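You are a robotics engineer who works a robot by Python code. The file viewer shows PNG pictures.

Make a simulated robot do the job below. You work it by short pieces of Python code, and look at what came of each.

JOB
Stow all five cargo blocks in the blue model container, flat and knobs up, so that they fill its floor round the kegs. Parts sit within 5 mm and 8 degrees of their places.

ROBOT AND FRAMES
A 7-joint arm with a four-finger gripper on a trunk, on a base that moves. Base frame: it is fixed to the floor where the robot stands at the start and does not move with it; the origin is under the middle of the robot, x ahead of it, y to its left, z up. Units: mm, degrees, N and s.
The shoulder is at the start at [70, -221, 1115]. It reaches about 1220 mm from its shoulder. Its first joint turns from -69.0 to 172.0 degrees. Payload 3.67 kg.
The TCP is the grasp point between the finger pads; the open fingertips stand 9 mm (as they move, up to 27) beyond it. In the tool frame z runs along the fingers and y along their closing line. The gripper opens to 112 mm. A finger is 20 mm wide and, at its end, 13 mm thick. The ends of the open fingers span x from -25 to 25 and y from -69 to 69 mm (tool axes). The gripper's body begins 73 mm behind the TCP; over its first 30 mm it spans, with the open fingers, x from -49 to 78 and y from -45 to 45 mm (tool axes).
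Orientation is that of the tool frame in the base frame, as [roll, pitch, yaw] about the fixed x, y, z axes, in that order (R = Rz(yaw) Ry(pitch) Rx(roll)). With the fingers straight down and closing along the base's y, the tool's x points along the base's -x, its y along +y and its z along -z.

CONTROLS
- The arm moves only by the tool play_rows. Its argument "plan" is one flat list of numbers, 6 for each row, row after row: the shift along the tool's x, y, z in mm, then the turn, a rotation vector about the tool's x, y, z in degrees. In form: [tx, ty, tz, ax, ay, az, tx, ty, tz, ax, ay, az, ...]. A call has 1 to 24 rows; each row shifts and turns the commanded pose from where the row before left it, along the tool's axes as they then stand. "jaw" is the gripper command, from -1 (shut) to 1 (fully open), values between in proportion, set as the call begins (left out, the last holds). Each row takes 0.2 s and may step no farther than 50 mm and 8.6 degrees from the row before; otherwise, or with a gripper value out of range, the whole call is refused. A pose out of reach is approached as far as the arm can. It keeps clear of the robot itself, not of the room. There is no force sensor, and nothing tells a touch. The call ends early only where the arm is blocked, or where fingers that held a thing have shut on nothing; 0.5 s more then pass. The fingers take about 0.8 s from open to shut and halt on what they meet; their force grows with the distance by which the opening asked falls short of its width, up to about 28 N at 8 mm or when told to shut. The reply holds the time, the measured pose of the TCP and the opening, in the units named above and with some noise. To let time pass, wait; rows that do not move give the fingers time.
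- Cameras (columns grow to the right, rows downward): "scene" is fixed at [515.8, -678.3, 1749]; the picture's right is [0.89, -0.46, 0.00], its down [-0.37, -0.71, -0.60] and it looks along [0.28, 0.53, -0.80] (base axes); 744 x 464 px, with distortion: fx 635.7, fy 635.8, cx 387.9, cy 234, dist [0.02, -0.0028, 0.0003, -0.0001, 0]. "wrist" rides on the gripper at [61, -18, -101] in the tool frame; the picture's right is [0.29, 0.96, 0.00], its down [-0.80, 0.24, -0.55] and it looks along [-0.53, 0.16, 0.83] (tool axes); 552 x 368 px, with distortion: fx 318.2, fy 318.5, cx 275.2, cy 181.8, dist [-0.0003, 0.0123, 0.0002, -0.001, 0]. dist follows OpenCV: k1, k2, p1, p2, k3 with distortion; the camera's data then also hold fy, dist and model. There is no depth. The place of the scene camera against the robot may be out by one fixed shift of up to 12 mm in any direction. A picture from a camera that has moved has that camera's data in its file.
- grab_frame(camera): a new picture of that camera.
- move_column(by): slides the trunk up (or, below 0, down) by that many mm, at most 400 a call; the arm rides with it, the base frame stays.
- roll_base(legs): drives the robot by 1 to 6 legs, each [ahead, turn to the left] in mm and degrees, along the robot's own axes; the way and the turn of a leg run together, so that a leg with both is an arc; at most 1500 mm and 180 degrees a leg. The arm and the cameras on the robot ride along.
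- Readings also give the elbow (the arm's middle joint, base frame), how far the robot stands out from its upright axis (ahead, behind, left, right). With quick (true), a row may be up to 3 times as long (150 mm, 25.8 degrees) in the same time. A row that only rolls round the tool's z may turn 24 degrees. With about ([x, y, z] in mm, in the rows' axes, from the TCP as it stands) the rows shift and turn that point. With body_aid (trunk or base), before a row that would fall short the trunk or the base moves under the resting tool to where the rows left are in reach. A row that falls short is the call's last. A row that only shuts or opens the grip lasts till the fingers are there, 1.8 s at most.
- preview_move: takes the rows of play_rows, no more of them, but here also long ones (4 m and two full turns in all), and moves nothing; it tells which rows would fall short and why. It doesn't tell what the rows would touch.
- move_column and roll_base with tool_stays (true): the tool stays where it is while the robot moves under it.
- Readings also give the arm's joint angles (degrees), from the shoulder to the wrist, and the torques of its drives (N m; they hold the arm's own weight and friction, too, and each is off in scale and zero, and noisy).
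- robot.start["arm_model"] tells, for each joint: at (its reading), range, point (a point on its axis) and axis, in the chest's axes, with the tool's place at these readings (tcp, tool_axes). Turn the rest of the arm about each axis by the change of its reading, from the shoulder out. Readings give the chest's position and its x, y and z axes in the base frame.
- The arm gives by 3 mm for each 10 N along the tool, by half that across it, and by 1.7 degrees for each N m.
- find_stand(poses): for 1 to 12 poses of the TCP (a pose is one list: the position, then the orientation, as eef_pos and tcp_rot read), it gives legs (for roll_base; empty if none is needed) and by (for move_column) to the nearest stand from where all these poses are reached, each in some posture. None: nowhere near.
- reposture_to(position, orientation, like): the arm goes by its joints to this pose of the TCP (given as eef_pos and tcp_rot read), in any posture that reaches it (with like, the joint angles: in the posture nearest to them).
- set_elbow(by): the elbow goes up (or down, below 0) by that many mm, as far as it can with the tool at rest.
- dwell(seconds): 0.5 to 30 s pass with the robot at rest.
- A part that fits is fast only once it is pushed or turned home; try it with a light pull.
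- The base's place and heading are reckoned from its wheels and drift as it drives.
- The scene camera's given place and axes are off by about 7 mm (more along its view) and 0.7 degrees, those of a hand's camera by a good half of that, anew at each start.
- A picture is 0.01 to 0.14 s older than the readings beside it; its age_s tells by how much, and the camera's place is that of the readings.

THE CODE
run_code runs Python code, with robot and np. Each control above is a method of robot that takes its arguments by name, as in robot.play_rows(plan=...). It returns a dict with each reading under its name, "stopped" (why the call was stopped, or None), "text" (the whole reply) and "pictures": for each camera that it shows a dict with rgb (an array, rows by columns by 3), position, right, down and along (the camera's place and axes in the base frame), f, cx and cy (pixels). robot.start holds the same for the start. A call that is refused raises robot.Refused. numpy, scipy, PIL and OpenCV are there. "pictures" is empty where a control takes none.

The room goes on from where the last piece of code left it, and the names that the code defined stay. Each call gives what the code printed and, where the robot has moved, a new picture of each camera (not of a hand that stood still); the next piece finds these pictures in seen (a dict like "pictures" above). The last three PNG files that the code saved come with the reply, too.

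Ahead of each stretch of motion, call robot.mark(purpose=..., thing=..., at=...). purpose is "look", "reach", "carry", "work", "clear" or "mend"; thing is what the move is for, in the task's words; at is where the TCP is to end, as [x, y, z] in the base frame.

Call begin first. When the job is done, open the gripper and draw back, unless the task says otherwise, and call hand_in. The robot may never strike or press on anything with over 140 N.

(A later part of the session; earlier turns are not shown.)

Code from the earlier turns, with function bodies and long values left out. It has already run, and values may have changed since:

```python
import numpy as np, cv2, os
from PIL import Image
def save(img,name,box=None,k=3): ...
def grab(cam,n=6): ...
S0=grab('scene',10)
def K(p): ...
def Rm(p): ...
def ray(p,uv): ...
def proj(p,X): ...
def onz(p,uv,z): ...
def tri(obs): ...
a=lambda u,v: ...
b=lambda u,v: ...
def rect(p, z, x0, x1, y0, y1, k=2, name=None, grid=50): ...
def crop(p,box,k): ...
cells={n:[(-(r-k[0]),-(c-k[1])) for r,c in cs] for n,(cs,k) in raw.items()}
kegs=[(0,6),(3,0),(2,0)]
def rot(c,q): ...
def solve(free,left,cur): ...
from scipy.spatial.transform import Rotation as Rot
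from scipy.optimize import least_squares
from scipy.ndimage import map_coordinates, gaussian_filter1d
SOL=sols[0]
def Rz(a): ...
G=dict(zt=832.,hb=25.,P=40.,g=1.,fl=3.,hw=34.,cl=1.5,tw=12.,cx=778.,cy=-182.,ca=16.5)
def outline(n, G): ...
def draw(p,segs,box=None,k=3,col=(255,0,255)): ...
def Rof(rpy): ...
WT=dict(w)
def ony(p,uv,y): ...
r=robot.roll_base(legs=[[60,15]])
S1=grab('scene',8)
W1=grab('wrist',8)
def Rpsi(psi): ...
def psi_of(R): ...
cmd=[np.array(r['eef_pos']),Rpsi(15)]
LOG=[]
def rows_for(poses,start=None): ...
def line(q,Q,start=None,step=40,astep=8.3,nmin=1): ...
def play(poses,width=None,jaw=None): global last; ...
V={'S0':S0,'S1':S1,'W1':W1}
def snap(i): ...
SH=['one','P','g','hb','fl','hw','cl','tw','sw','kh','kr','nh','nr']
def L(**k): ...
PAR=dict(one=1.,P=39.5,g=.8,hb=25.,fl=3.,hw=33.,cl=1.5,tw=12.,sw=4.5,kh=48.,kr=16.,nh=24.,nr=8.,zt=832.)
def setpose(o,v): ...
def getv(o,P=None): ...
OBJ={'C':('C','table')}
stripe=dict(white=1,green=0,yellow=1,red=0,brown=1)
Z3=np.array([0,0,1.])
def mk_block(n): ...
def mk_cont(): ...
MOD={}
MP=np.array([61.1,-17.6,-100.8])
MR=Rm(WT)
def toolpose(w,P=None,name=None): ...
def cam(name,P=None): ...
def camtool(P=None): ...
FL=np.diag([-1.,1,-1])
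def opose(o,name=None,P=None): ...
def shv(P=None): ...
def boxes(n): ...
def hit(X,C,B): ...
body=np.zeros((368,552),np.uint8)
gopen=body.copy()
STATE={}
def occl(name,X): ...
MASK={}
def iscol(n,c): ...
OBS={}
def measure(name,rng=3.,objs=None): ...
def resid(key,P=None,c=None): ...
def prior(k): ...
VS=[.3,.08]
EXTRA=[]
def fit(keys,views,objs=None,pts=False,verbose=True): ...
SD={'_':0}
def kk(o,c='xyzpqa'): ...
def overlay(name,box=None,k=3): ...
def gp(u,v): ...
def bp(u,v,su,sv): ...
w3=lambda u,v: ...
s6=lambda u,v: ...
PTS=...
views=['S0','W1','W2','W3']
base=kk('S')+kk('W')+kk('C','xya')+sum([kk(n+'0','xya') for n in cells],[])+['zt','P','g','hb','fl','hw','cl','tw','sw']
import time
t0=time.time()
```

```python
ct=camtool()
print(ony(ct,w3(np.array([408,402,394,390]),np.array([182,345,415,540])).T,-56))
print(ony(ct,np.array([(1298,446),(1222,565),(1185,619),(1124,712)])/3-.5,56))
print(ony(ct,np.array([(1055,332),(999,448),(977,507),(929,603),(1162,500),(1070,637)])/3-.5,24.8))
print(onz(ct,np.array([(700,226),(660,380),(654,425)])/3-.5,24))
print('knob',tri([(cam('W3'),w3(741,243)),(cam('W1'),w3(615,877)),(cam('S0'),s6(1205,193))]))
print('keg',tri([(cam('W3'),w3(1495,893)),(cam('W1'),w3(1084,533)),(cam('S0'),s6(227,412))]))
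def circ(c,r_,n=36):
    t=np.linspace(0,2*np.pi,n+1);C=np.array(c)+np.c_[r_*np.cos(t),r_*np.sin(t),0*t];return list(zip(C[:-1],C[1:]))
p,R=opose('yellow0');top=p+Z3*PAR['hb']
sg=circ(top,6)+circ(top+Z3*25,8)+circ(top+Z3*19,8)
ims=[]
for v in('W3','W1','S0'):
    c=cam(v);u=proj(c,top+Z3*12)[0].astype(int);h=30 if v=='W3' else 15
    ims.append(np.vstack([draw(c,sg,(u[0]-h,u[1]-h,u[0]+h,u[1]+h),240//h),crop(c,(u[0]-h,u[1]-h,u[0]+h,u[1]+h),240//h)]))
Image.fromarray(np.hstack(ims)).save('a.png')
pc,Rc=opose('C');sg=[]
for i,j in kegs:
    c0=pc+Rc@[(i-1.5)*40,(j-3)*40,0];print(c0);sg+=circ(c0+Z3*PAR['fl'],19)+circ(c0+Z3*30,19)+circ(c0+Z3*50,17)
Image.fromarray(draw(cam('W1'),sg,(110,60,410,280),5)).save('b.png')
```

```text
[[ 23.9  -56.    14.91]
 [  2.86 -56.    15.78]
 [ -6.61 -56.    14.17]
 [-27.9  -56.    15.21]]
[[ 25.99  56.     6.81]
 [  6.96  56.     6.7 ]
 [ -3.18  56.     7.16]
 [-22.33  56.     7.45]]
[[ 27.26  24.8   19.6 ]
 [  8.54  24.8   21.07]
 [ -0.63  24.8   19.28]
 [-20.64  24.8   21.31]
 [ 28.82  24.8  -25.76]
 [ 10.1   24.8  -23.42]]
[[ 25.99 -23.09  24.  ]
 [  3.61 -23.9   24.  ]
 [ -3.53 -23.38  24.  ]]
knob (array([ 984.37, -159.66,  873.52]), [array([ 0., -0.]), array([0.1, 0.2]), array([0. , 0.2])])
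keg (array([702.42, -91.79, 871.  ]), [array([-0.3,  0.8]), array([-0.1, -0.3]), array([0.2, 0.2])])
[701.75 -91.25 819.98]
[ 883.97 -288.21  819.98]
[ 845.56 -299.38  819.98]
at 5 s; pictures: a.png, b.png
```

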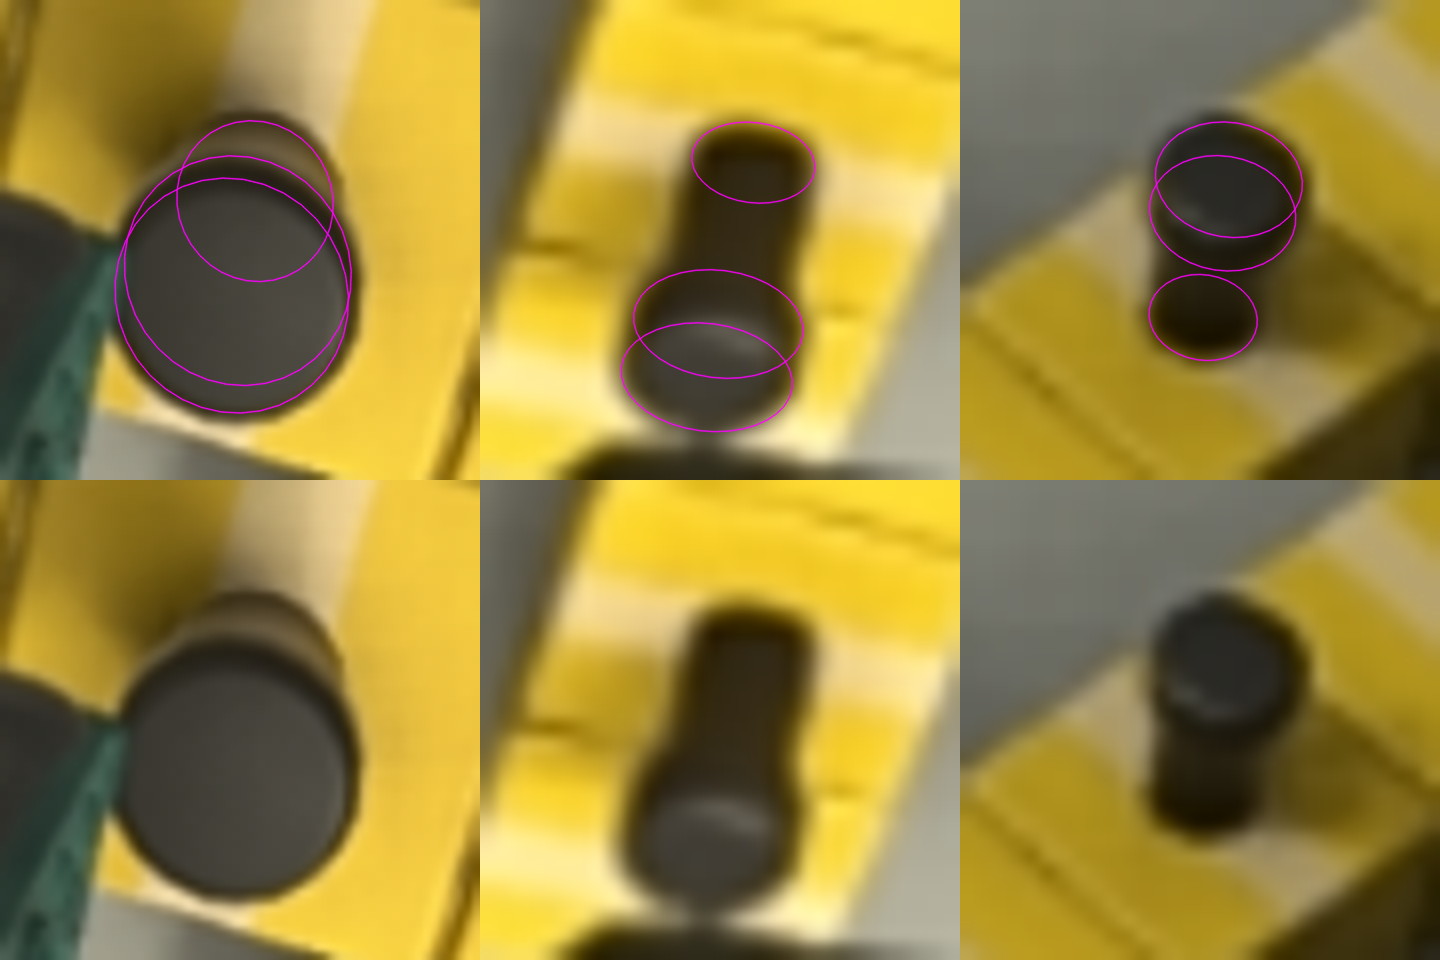

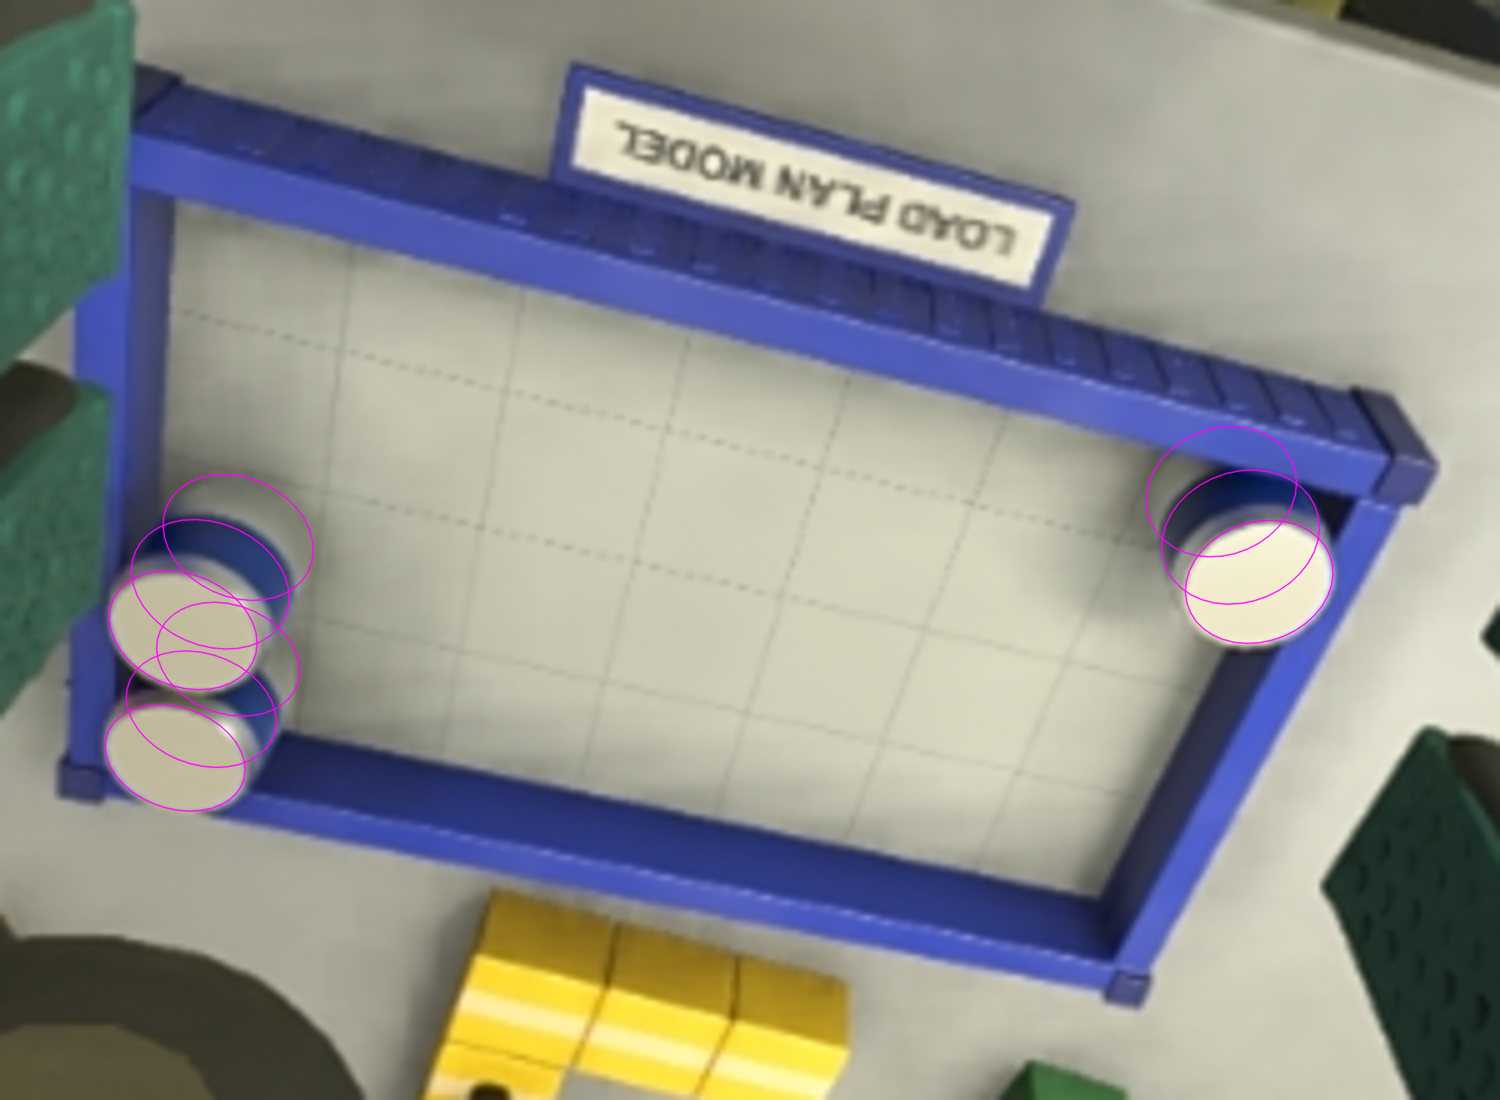

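```python
PAR.update(nh=25.,nr=8.5,kh=51.,P=40.)
EXTRA[:]=[lambda P:np.array([(P['W.x']-.8)/.6,(P['W.y']+1.4)/.6,P['W.z']/1.])]
base.remove('P')
fit(base+sum([kk(v) for v in views[1:]],[]),views)
for i in '123':
    tp,tR=toolpose(V['W'+i]);print(i,'cam-derived - cmd',tp-V['W'+i]['cmd'][0],' - read',tp-V['W'+i]['read'][0])
GZ=33.5   # TCP above the block's top
p,R=opose('yellow0');tg=p+Z3*(PAR['hb']+GZ);print(tg)
robot.mark(purpose='reach',thing='yellow cargo block',at=list(map(float,tg)))
A_=line(tg+[-2,1,30],Rpsi(102),step=25);play(A_+line(tg,Rpsi(102),A_[-1],step=16),width=32);snap(4)
def terr(i):
    w=V['W%d'%i];tp,tR=toolpose(w);print('cam-derived - cmd',tp-w['cmd'][0],Rot.from_matrix(tR@w['cmd'][1].T).as_rotvec(degrees=True),' - read',tp-w['read'][0])
terr(4)
STATE['4']=STATE['3'];views.append('W4')
for rg in(3,1.5):
    measure('W4',rg);fit(base+sum([kk(v) for v in views[1:]],[]),views,verbose=rg<2)
tp,tR=toolpose(V['W4'],None,'W4');p,R=opose('yellow0');print('knob top in tool',tR.T@(p+Z3*(PAR['hb']+25)-tp))
Image.fromarray(overlay('W4')).save('a.png')
```

```text
S0/C:351,0.11 S0/white0:119,0.07 S0/green0:142,0.08 S0/yellow0:147,0.12 S0/red0:111,0.09 S0/brown0:122,0.11 W1/C:323,0.10 W1/green0:84,0.19 W1/yellow0:96,0.12 W2/C:251,0.10 W2/white0:48,0.29 W2/green0:91,0.14 W2/yellow0:83,0.14 W3/C:72,0.16 W3/green0:21,0.45 W3/yellow0:116,0.09
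{'zt': 820.12, 'g': 0.96, 'hb': 28.76, 'fl': 7.58, 'hw': 34.52, 'cl': 0.31, 'tw': 11.76, 'sw': 4.75}
S [ 4.57 -5.12  4.36 -0.17  0.22 -0.72] sd [2.11 1.49 1.95 0.09 0.1  0.14]
W [ 1.05 -1.15  0.04 -0.16 -0.11 -0.21] sd [0.45 0.47 0.94 0.07 0.07 0.13]
C [ 793.75 -189.62    0.      0.      0.     16.47] sd [0.45 0.39 0.   0.   0.   0.14]
white0 [707.49 143.33   0.     0.     0.     1.48] sd [0.67 0.7  0.   0.   0.   0.28]
green0 [958.67  63.58   0.     0.     0.     6.62] sd [0.57 0.59 0.   0.   0.   0.23]
yellow0 [ 985.17 -158.54    0.      0.      0.     11.14] sd [0.42 0.57 0.   0.   0.   0.15]
red0 [ 907.36 -442.37    0.      0.      0.      0.49] sd [0.98 0.55 0.   0.   0.   0.27]
brown0 [1072.03 -348.19    0.      0.      0.     36.42] sd [0.85 0.82 0.   0.   0.   0.28]
W1 [ 0.21  0.17 -0.08 -0.01  0.03  0.04] sd [0.27 0.28 0.26 0.06 0.06 0.05]
W2 [-0.33 -0.33  0.43  0.1  -0.   -0.01] sd [0.24 0.22 0.23 0.06 0.06 0.05]
W3 [ 0.11  0.17 -0.35 -0.03 -0.06 -0.03] sd [0.27 0.28 0.24 0.07 0.06 0.06]
1 cam-derived - cmd [ 0.16 -0.1  -0.04]  - read [ 0.16 -0.1  -0.04]
2 cam-derived - cmd [ 0.26  0.33 -1.24]  - read [0.26 0.33 0.16]
3 cam-derived - cmd [ 0.27 -2.07 -0.21]  - read [-0.23  0.23 -0.41]
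[ 985.17 -158.54  882.38]
t 6.8 pos [983.9, -159.2, 881.1] err [-1.27 -0.66 -1.28] roterr [-0.1  -0.02 -0.1 ] psi 101.9 w 31.7 stopped None
  q [129.8, 16.7, 0.0, 82.6, -14.6, -46.9, -89.8] tau [34.35, -12.0, 2.95, -12.4, 0.3, 0.24, 0.08]
   cam in cmd [ 61.32 -16.95 -99.82] [-0.06 -0.03  0.13]
   cam in read [  61.09  -18.44 -100.99] [-0.07 -0.13  0.03]
cam-derived - cmd [-0.58 -0.25 -0.93] [ 0.02  0.07 -0.13]  - read [0.69 0.4  0.35]
S0/C:351,0.11 S0/white0:119,0.07 S0/green0:142,0.08 S0/yellow0:147,0.12 S0/red0:111,0.09 S0/brown0:122,0.11 W1/C:323,0.11 W1/green0:84,0.18 W1/yellow0:96,0.11 W2/C:251,0.10 W2/white0:48,0.29 W2/green0:91,0.14 W2/yellow0:83,0.16 W3/C:72,0.12 W3/green0:21,0.46 W3/yellow0:116,0.10 W4/C:17,0.24 W4/yellow0:51,0.22
{'zt': 819.69, 'g': 0.94, 'hb': 28.75, 'fl': 7.58, 'hw': 34.56, 'cl': 0.34, 'tw': 11.76, 'sw': 4.75}
S [ 4.82 -5.02  4.31 -0.18  0.22 -0.71] sd [2.07 1.47 1.94 0.09 0.1  0.13]
W [ 0.81 -1.09  0.05 -0.17 -0.1  -0.24] sd [0.44 0.47 0.94 0.07 0.07 0.13]
C [ 793.91 -189.39    0.      0.      0.     16.49] sd [0.42 0.35 0.   0.   0.   0.13]
white0 [707.55 143.63   0.     0.     0.     1.48] sd [0.6  0.68 0.   0.   0.   0.27]
green0 [958.81  63.93   0.     0.     0.     6.63] sd [0.52 0.5  0.   0.   0.   0.23]
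yellow0 [ 985.38 -158.28    0.      0.      0.     11.13] sd [0.39 0.49 0.   0.   0.   0.14]
red0 [ 907.64 -442.17    0.      0.      0.      0.5 ] sd [0.94 0.5  0.   0.   0.   0.26]
brown0 [1072.34 -347.92    0.      0.      0.     36.44] sd [0.81 0.73 0.   0.   0.   0.27]
W1 [ 0.2   0.17 -0.18 -0.02  0.04  0.03] sd [0.27 0.28 0.26 0.06 0.06 0.05]
W2 [-0.22 -0.32  0.23  0.09 -0.02 -0.02] sd [0.23 0.22 0.22 0.06 0.06 0.05]
W3 [ 0.41  0.22 -0.6  -0.03 -0.09 -0.06] sd [0.22 0.23 0.21 0.06 0.06 0.05]
W4 [-0.39 -0.06  0.55  0.01  0.06  0.06] sd [0.22 0.23 0.22 0.07 0.07 0.06]
knob top in tool [-0.32 -1.29  8.56]
at 7 s; pictures: scene, wrist, a.png
```

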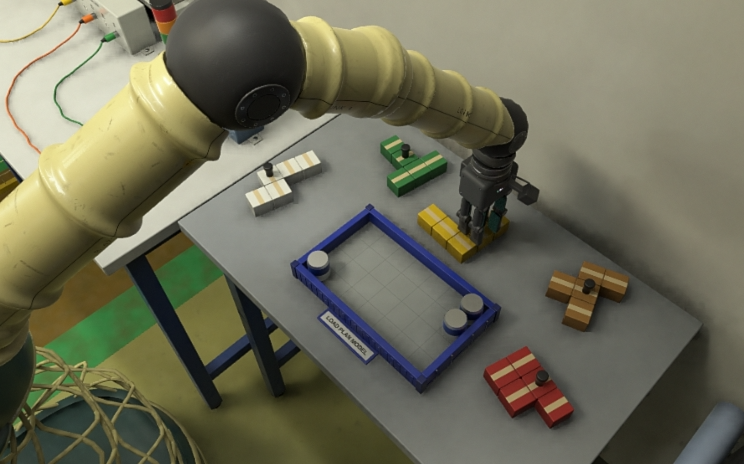

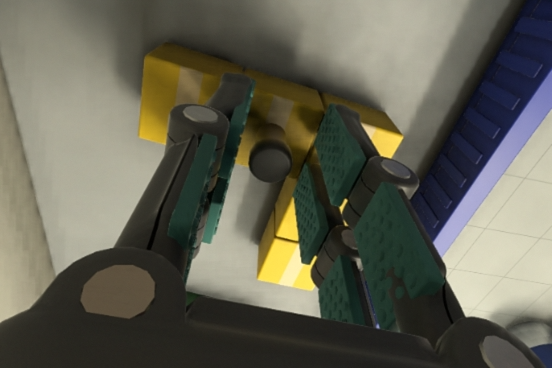

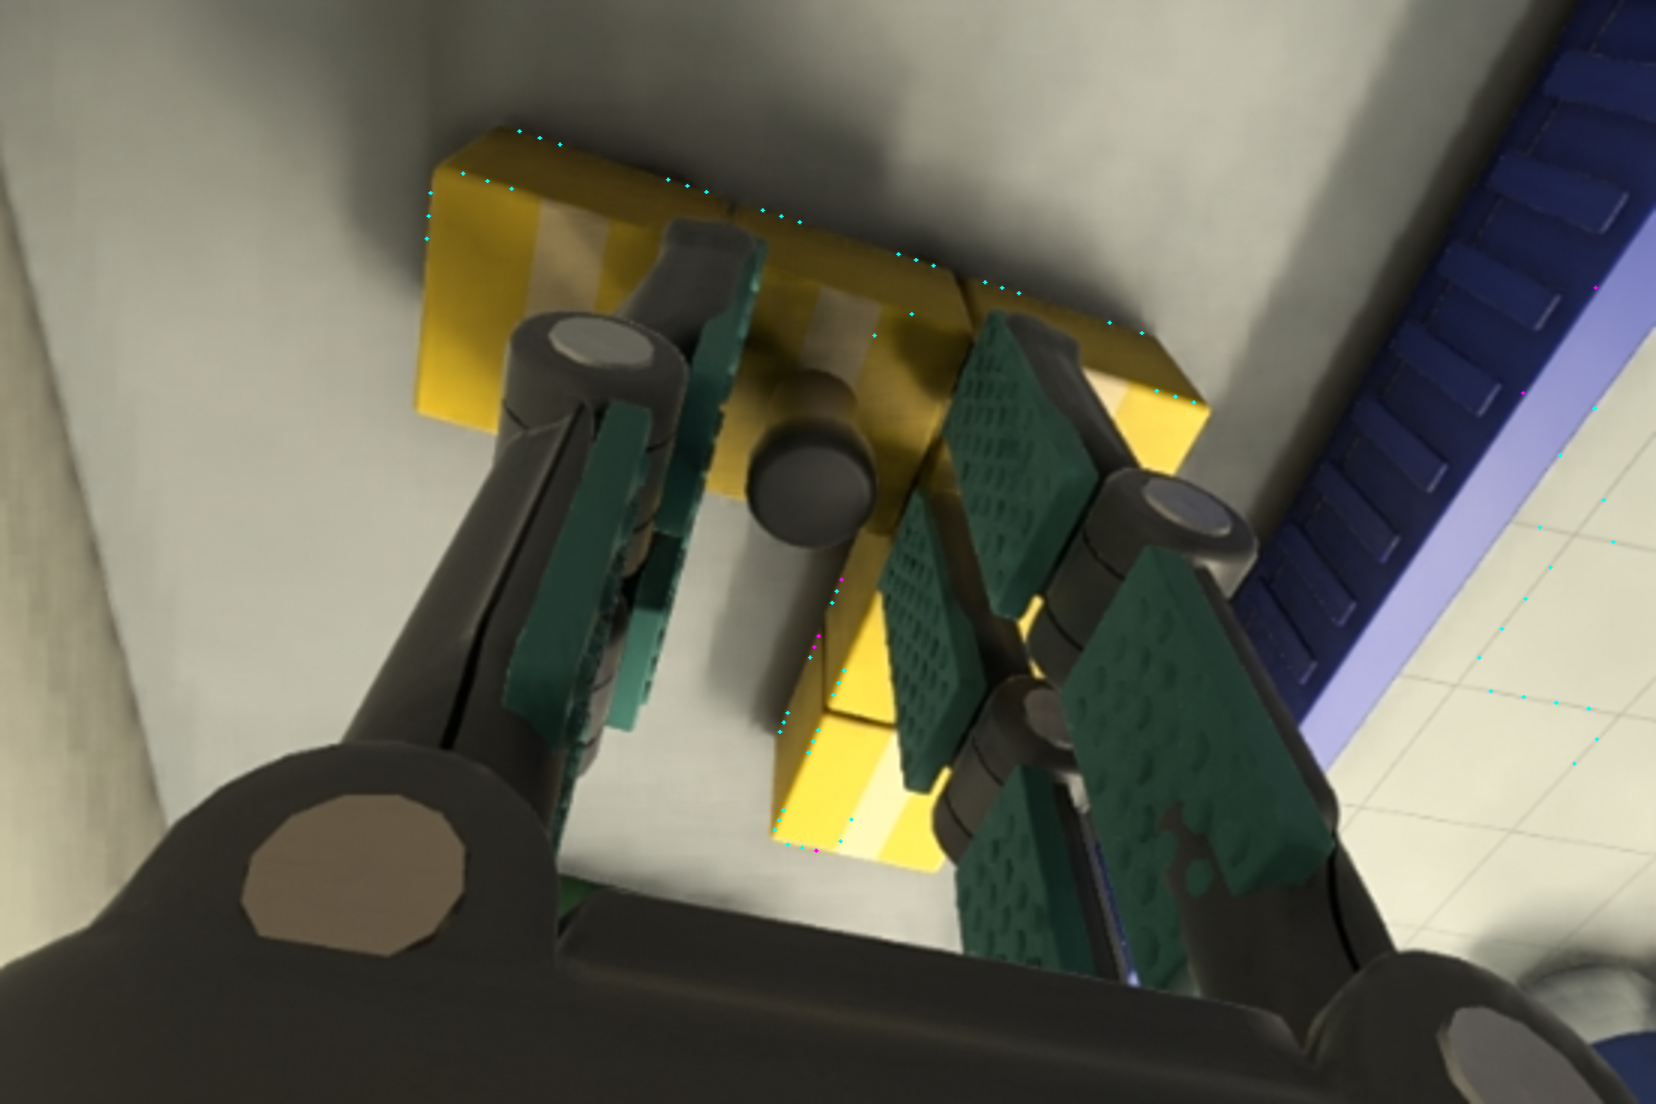

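```python
play([(cmd[0].copy(),cmd[1].copy())],jaw=-1);snap(5);terr(5)
save(V['W5']['rgb'],'a.png',None,3)
```

```text
t 7.6 pos [985.3, -159.5, 880.7] err [ 0.13 -0.96 -1.68] roterr [-0.02  0.1  -0.1 ] psi 101.9 w 14.2 stopped None
  q [129.7, 16.7, 0.0, 82.5, -14.6, -46.9, -89.9] tau [33.8, -11.9, 3.52, -12.85, 0.42, 0.18, 0.11]
   cam in cmd [ 62.42 -18.25 -98.62] [-0.1  -0.05  0.02]
   cam in read [  61.42  -18.26 -100.33] [-0.   -0.05 -0.08]
cam-derived - cmd [ 0.73 -1.09 -2.09] [ 0.03  0.11 -0.02]  - read [ 0.6  -0.13 -0.41]
at 8 s; pictures: scene, wrist, a.png
```

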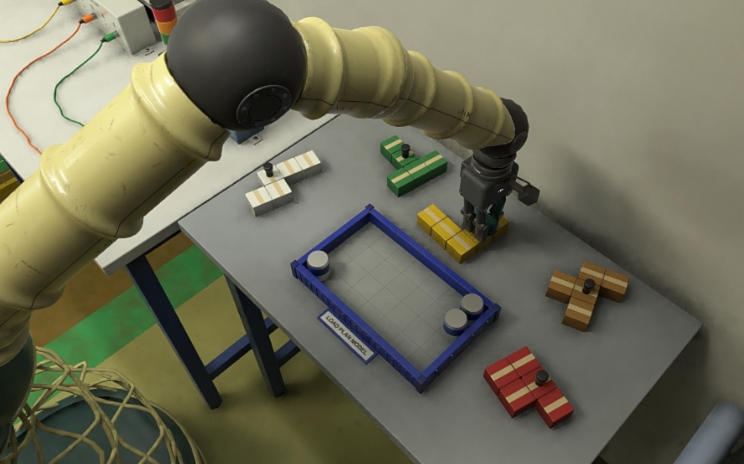

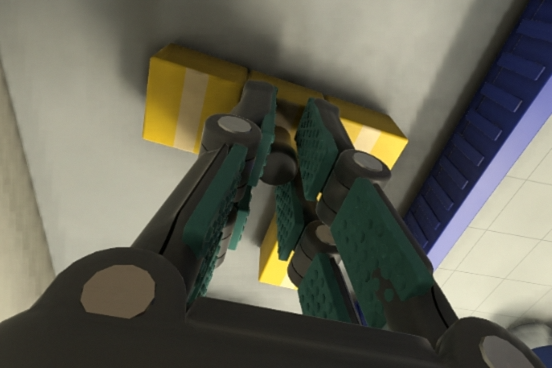

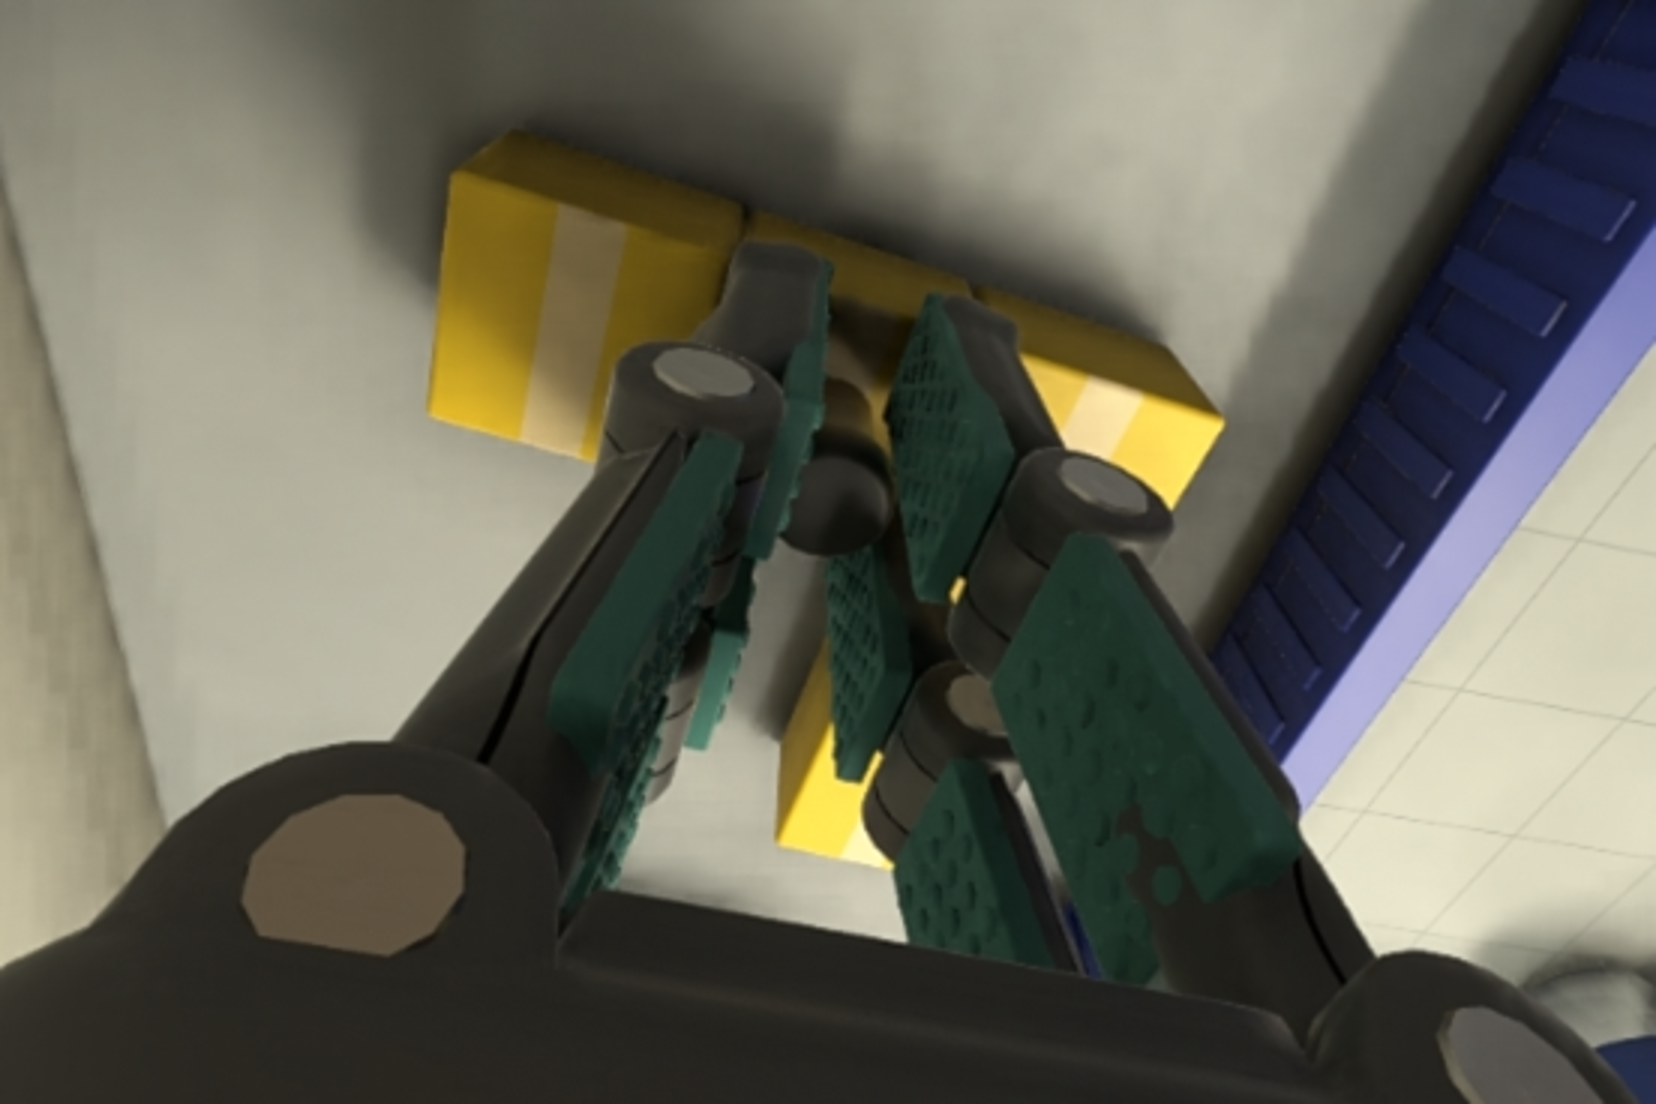

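```python
VS[:]=[.4,.08]
def goal(n):
    i,j,q=SOL[n];pc,Rc=opose('C');return pc+Rc@[(i-1.5)*40,(j-3)*40,PAR['fl']],Rc@Rz(90*q)
def yaw(R): return np.degrees(np.arctan2(R[1,0],R[0,0]))
def wrap(a): return (a+180)%360-180
def arc(q,psi,zc,up=35,step=42,dpsi=None):
    # rise straight by up, then one curve over height zc to q, turning on the way
    p0=cmd[0].copy();a0=psi_of(cmd[1]);da=wrap(psi-a0) if dpsi is None else dpsi;q=np.array(q,float)
    P_=[(p0+Z3*up*f,Rpsi(a0)) for f in(.35,1)]
    b0=p0+Z3*up;h=(8*zc-b0[2]-q[2])/6
    t=np.linspace(0,1,400)[:,None];b1=np.r_[b0[:2],h];b2=np.r_[q[:2],h]
    C=(1-t)**3*b0+3*(1-t)**2*t*b1+3*(1-t)*t*t*b2+t**3*q
    sl=np.r_[0,np.cumsum(np.linalg.norm(np.diff(C,axis=0),axis=1))]
    n=int(max(np.ceil(sl[-1]*1.15/step),np.ceil(abs(da)/8.4)))
    for f in np.arange(1,n+1)/n:
        e=f-.15*np.sin(2*np.pi*f)/(2*np.pi)
        P_.append((np.array([np.interp(e*sl[-1],sl,C[:,k]) for k in range(3)]),Rpsi(a0+da*f)))
    return P_
g,Rg=goal('yellow');d=wrap(yaw(Rg)-PAR['yellow0.a']);print(g,d)
path=arc(np.r_[g[:2],941],102+d,962,up=45)
print(len(path),np.array([p for p,_ in path])[::2])
pv=robot.preview_move(plan=[float(x) for x in rows_for(path).ravel()])['text'];print(pv)
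if 'every row' in pv:
    robot.mark(purpose='carry',thing='yellow cargo block',at=[float(g[0]),float(g[1]),889.])
    play(path);snap(6);terr(6)
    save(V['W6']['rgb'],'a.png',None,3)
```

```text
[779.04 -68.65 827.27] -174.64480213848023
23 [[ 985.17 -158.54  898.13]
 [ 981.98 -157.15  936.37]
 [ 966.57 -150.43  947.34]
 [ 947.47 -142.1   953.79]
 [ 925.98 -132.73  958.09]
 [ 902.66 -122.56  960.82]
 [ 878.44 -112.    962.11]
 [ 854.46 -101.54  962.02]
 [ 831.78  -91.65  960.61]
 [ 811.02  -82.6   957.77]
 [ 792.37  -74.46  952.85]
 [ 779.04  -68.65  941.  ]]
every row is in reach
t 8.8 pos [973.1, -154.1, 944.1] err [194.06 -85.45   3.1 ] roterr [ -0.28  -0.02 155.54] psi 82.9 w 0.0 stopped stopped in row 5: the held thing left the tool; the commanded pose is now the measured one
  q [135.1, 12.5, -4.5, 84.6, -7.4, -49.4, -75.3] tau [32.44, -11.7, 1.94, -13.51, 0.28, 0.17, 0.18]
Traceback (most recent call last):
  File "code17", line 26, in <module>
    play(path);snap(6);terr(6)
    ~~~~^^^^^^
  File "code11", line 28, in play
    if last['stopped']: raise RuntimeError(last['text'])
                        ^^^^^^^^^^^^^^^^^^^^^^^^^^^^^^^^
RuntimeError: t: 8.8
eef_pos: [973.1, -154.1, 944.1]
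tcp_rot: [-179.8, 0.0, -97.1]
width: 0.0
joint angles: [135.1, 12.5, -4.5, 84.6, -7.4, -49.4, -75.3]
joint torques: [32.44, -11.7, 1.94, -13.51, 0.28, 0.17, 0.18]
elbow: [582.7, -201.7, 1448.4]
joints allow a turn about the tool's z of: [260.0, -130.0]
trunk travel left (down, up): [-563.0, 277.0]
robot x, y, heading: [62.3, 10.1, 14.7]
stands out: [898.0, 280.0, 300.0, 479.0]
chest position: [59.7, 7.8, 1114.9]
chest axes: [[0.9662, 0.2576, 0.0003], [-0.2576, 0.9662, -0.0001], [-0.0003, 0.0, 1.0]]
stopped in row 5: the held thing left the tool; the commanded pose is now the measured one
at 9 s; pictures: scene, wrist
```

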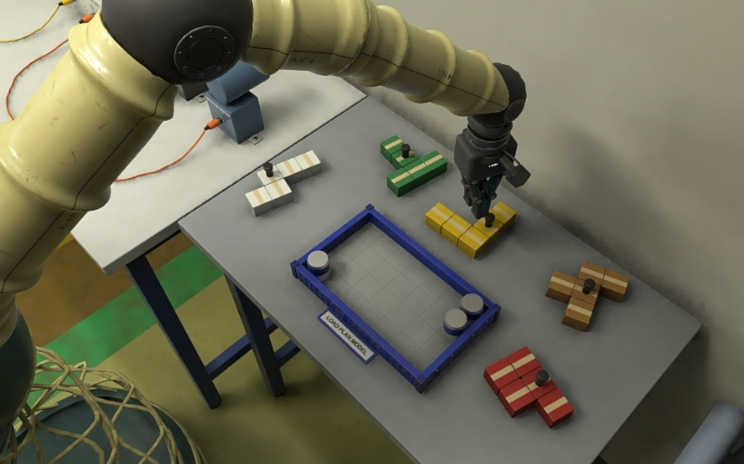

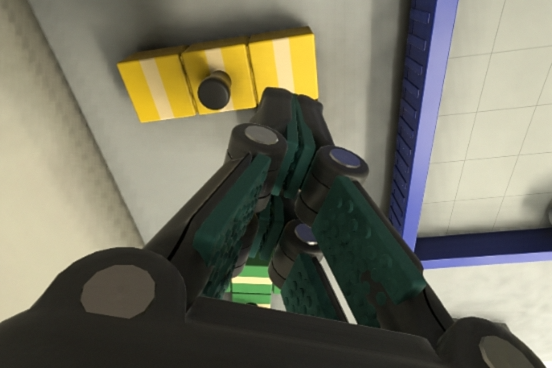

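```python
cmd[0]=np.array(last['eef_pos']);cmd[1]=Rof(last['tcp_rot'])
snap(6);terr(6)
c=cam('W6');X=onz(c,[(117,64),(140,122),(313,34)],PAR['zt']+PAR['hb']);print(X)
a_=np.degrees(np.arctan2(*(X[0]-X[2])[1::-1]));ce=(X[1]+X[2])/2;print(a_,ce)
OBJ['yellow1']=('yellow','table');setpose('yellow1',[ce[0],ce[1],0,0,0,a_])
STATE['6']=[o.replace('yellow0','yellow1') for o in STATE['3']]
OBJ['yellowg']=('yellow','hand');setpose('yellowg',[0,0,-8,0,0,-91])
STATE['5']=[o.replace('yellow0','yellowg') for o in STATE['3']]
for rg in(4,2,1.5):
    for v in('W6','S6','W5','S5'):measure(v,rg)
    fit(kk('yellow1','xya')+kk('W6')+kk('yellowg')+kk('W5'),['W6','S6','W5','S5'],verbose=rg<2)
ct=camtool()
print(onz(ct,np.array([(927,296),(887,418),(833,263)])/3-.5,26))
print(onz(ct,np.array([(995,440),(918,600),(822,405),(770,558)])/3-.5,-20))
save(V['W5']['rgb'],'a.png',(200,60,400,280),6);save(V['W6']['rgb'],'b.png',(200,60,400,280),6)
Image.fromarray(np.hstack([crop(V[k],(410,150,530,270),5) for k in('S4','S5','S6')])).save('c.png')
```

```text
cam in cmd [  59.82  -18.48 -100.74] [ 0.15 -0.03 -0.  ]
   cam in read [  59.82  -18.48 -100.74] [ 0.15 -0.03 -0.  ]
cam-derived - cmd [ 1.3   1.19 -0.07] [ 0.01 -0.15  0.  ]  - read [ 1.3   1.19 -0.07]
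[[1069.9  -154.12  848.44]
 [1058.79 -118.72  848.44]
 [ 958.96 -190.22  848.44]]
18.02132893158451 [1008.88 -154.47  848.44]
W6/C:91,0.18 W6/yellow1:71,0.13 S6/C:345,0.12 S6/white0:116,0.07 S6/green0:138,0.08 S6/yellow1:121,0.10 S6/red0:111,0.09 S6/brown0:121,0.13 W5/C:17,0.24 W5/yellowg:31,0.15 S5/C:346,0.12 S5/white0:116,0.06 S5/green0:141,0.08 S5/yellowg:112,0.13 S5/red0:111,0.10 S5/brown0:121,0.12
{}
yellow1 [1007.24 -155.28    0.      0.      0.     18.1 ] sd [0.14 0.19 0.   0.   0.   0.14]
W6 [-1.64 -0.83  0.65 -0.09  0.09  0.1 ] sd [0.17 0.2  0.19 0.07 0.05 0.05]
yellowg [  0.6    0.74  -8.26   0.2   -0.07 -91.35] sd [0.32 0.41 0.41 0.51 0.35 0.21]
W5 [-0.69  0.32  0.74 -0.01  0.09 -0.03] sd [0.21 0.21 0.23 0.08 0.07 0.07]
[[24.08  7.41 26.  ]
 [ 5.19  8.13 26.  ]
 [24.66 -6.14 26.  ]]
[[ 26.57   8.94 -20.  ]
 [  6.64   8.42 -20.  ]
 [ 25.29  -7.79 -20.  ]
 [  7.31  -7.95 -20.  ]]
at 9 s; pictures: a.png, b.png, c.png
```

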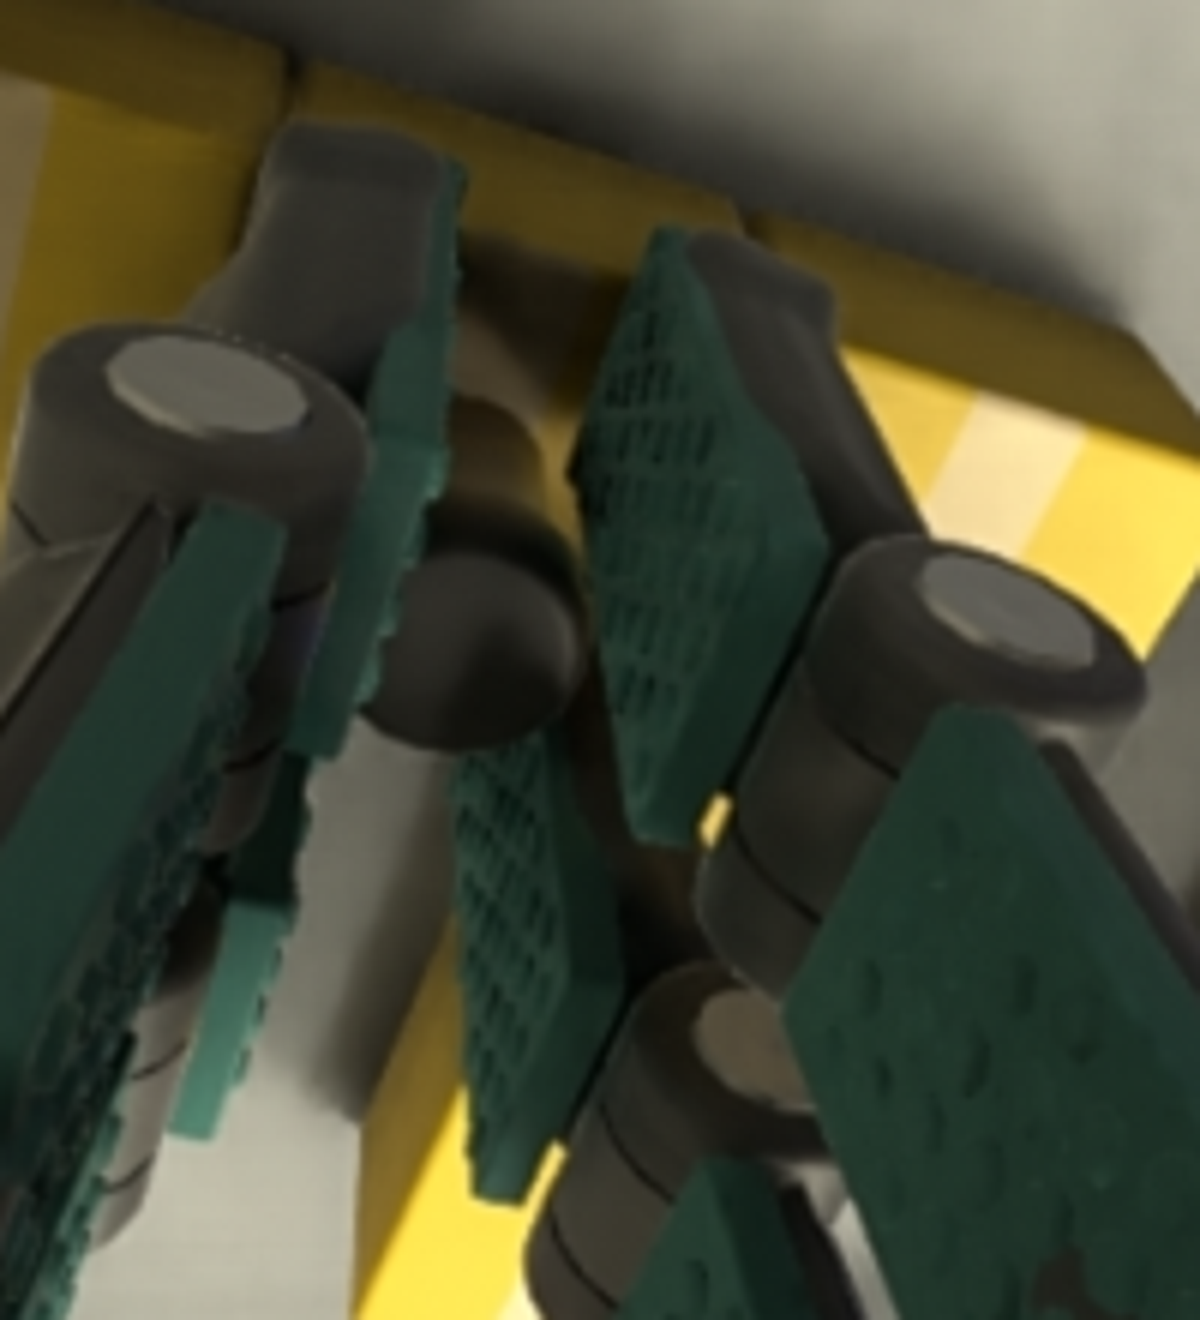

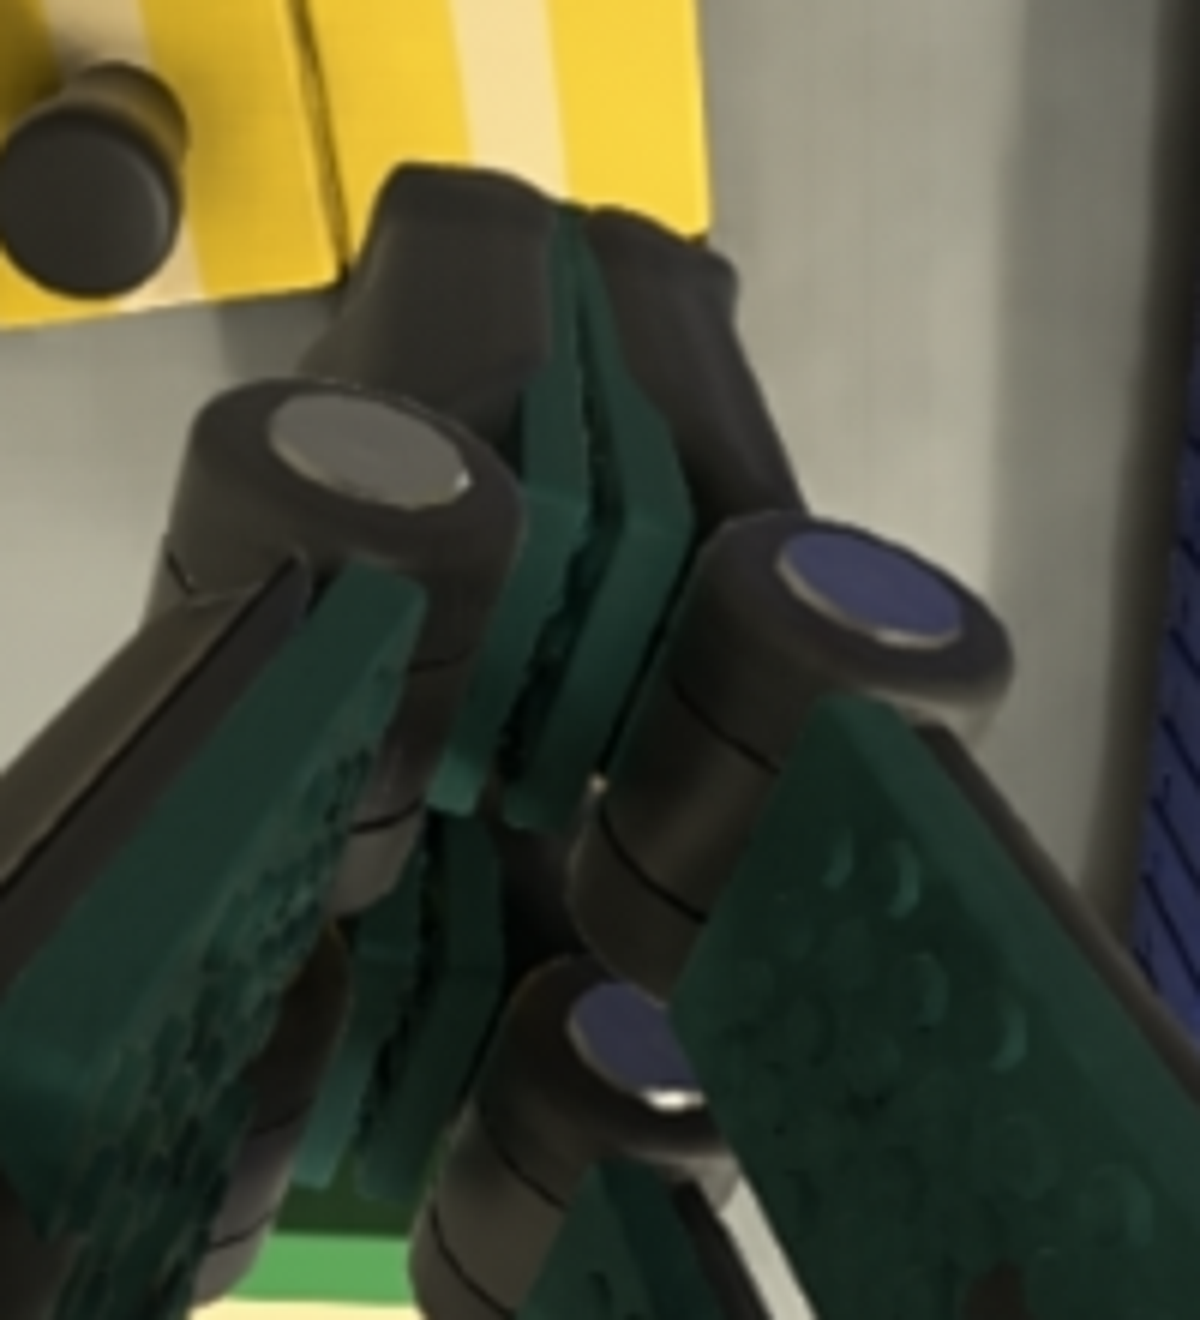

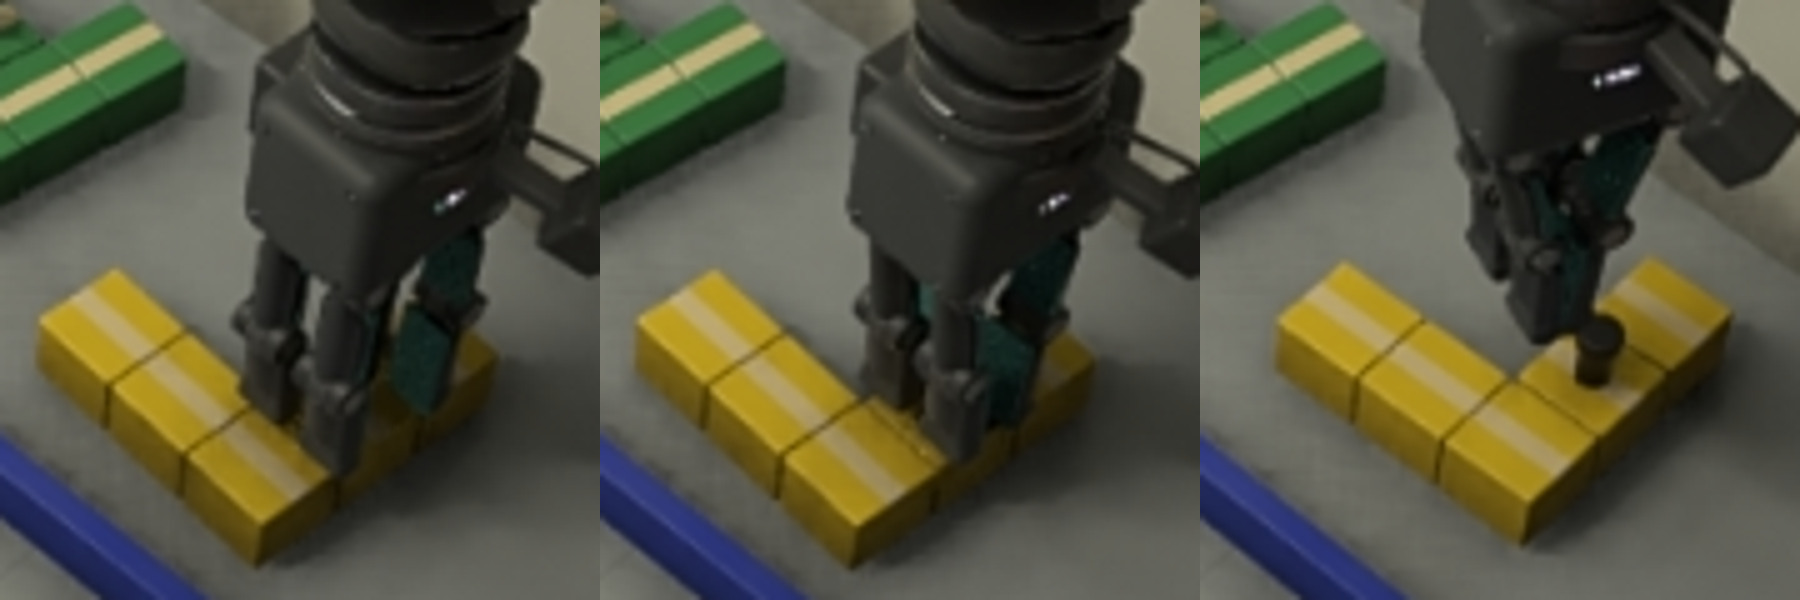

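```python
VS[:]=[.6,.09]
views=['S0','W1','W2','W3','W4','W5','W6','S6']
base+=kk('yellow1','xya')+kk('yellowg')
def allfit(verbose=False): fit(base+sum([kk(v) for v in views if v[0]=='W'],[]),views,verbose=verbose)
allfit(True)
cmd[0],cmd[1]=toolpose(V['W6'],None,'W6')
print(onz(camtool(),[(200+570/6-.5,60+205/6-.5)],26))
def comdir(o): 
    m=np.mean(cells[OBJ[o][0]],0);return np.degrees(np.arctan2(m[1],m[0]))+PAR[o+'.a']
GZ=28.5;KX=15.
def grasp_at(o,psi):
    p,R=opose(o);return p+Z3*(PAR['hb']+GZ)-Rpsi(psi)@[KX,0,0]
psi=comdir('yellow1')-90;tg=grasp_at('yellow1',psi);print(psi,tg)
robot.mark(purpose='mend',thing='yellow cargo block',at=list(map(float,tg)))
A_=line(tg+[0,0,42],Rpsi(psi),step=25,nmin=4);play(A_+line(tg,Rpsi(psi),A_[-1],step=15),width=36);snap(7);terr(7)
STATE['7']=STATE['6']
def locate(i,extra=[],rgs=(4,2.5,1.5),scene=True):
    w='W%d'%i;vs=[w]+(['S%d'%i] if scene else[])
    for rg in rgs:
        for v in vs: measure(v,rg if v[0]=='W' else min(rg,2.5))
        fit(kk(w)+extra,vs,verbose=rg==rgs[-1])
    tp,tR=toolpose(V[w],None,w);print('vision - cmd',tp-V[w]['cmd'][0],Rot.from_matrix(tR@V[w]['cmd'][1].T).as_rotvec(degrees=True));return tp,tR
tp,tR=locate(7)
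p,R=opose('yellow1');print('knob top in tool',tR.T@(p+Z3*(PAR['hb']+25)-tp))
Image.fromarray(overlay('W7')).save('a.png')
```

```text
S0/C:351,0.11 S0/white0:119,0.08 S0/green0:142,0.09 S0/yellow0:147,0.12 S0/red0:111,0.09 S0/brown0:122,0.12 W1/C:323,0.11 W1/green0:84,0.19 W1/yellow0:96,0.11 W2/C:251,0.09 W2/white0:48,0.30 W2/green0:91,0.15 W2/yellow0:83,0.17 W3/C:72,0.14 W3/green0:21,0.34 W3/yellow0:116,0.09 W4/C:17,0.16 W4/yellow0:51,0.15 W6/C:91,0.14 W6/yellow1:71,0.12 S6/C:345,0.12 S6/white0:116,0.08 S6/green0:138,0.09 S6/yellow1:121,0.09 S6/red0:111,0.09 S6/brown0:121,0.12 W5/C:17,0.14 W5/yellowg:31,0.09
{'zt': 819.28, 'g': 0.96, 'hb': 28.79, 'fl': 7.69, 'hw': 34.79, 'cl': 0.33, 'tw': 11.71, 'sw': 4.74}
S [ 5.18 -4.81  3.92 -0.17  0.23 -0.73] sd [1.89 1.32 1.67 0.07 0.08 0.14]
W [ 0.63 -1.    0.02 -0.18 -0.06 -0.24] sd [0.47 0.49 0.94 0.06 0.07 0.14]
C [ 794.28 -189.17    0.      0.      0.     16.46] sd [0.49 0.46 0.   0.   0.   0.14]
white0 [708.12 144.06   0.     0.     0.     1.47] sd [0.75 0.7  0.   0.   0.   0.22]
green0 [959.32  64.17   0.     0.     0.     6.64] sd [0.64 0.57 0.   0.   0.   0.21]
yellow0 [ 985.8  -158.05    0.      0.      0.     11.13] sd [0.47 0.57 0.   0.   0.   0.15]
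red0 [ 907.98 -441.96    0.      0.      0.      0.48] sd [0.96 0.53 0.   0.   0.   0.21]
brown0 [1072.65 -347.77    0.      0.      0.     36.44] sd [0.8  0.76 0.   0.   0.   0.22]
yellow1 [1007.57 -155.1     0.      0.      0.     18.06] sd [0.48 0.61 0.   0.   0.   0.19]
yellowg [  0.48   1.08  -8.08  -0.09  -0.24 -91.38] sd [0.68 0.74 1.06 0.79 0.59 0.32]
W1 [ 0.62  0.35 -0.48 -0.02  0.03  0.02] sd [0.47 0.53 0.41 0.07 0.07 0.05]
W2 [ 0.09 -0.34  0.03  0.11 -0.05 -0.05] sd [0.35 0.35 0.32 0.06 0.07 0.05]
W3 [ 1.03  0.45 -1.07 -0.04 -0.05 -0.05] sd [0.33 0.34 0.31 0.07 0.06 0.05]
W4 [ 0.05 -0.02  0.52  0.02 -0.01  0.05] sd [0.33 0.34 0.32 0.08 0.07 0.06]
W5 [-0.43  0.42  0.52  0.    0.04 -0.03] sd [0.48 0.39 0.45 0.09 0.08 0.08]
W6 [-1.36 -0.85  0.46 -0.06  0.02  0.08] sd [0.32 0.35 0.32 0.08 0.06 0.06]
[[24.06  1.45 26.  ]]
51.75498202859853 [1016.86 -143.32  876.57]
t 10.7 pos [1017.4, -144.5, 878.0] err [ 0.54 -1.18  1.43] roterr [ 0.12  0.16 -0.05] psi 51.7 w 36.3 stopped None
  q [125.5, 8.5, -8.6, 75.9, 2.9, -49.4, -50.6] tau [33.88, -8.07, -0.27, -12.07, 0.29, 0.28, 0.23]
   cam in cmd [  62.81  -17.85 -101.33] [-0.17 -0.03 -0.03]
   cam in read [ 62.2  -16.41 -99.96] [ 0.03 -0.02 -0.09]
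cam-derived - cmd [-1.09 -1.27  0.61] [0.12 0.11 0.03]  - read [-1.63 -0.09 -0.82]
W7/yellow1:58,0.13 S7/C:345,0.12 S7/white0:114,0.08 S7/green0:142,0.08 S7/yellow1:94,0.15 S7/red0:111,0.09 S7/brown0:122,0.12
{}
W7 [ 0.8   0.71  0.57  0.02 -0.01  0.03] sd [0.09 0.15 0.24 0.08 0.08 0.05]
vision - cmd [-0.29 -0.55  1.18] [0.15 0.1  0.06]
knob top in tool [14.39  0.12  4.66]
at 11 s; pictures: scene, wrist, a.png
```

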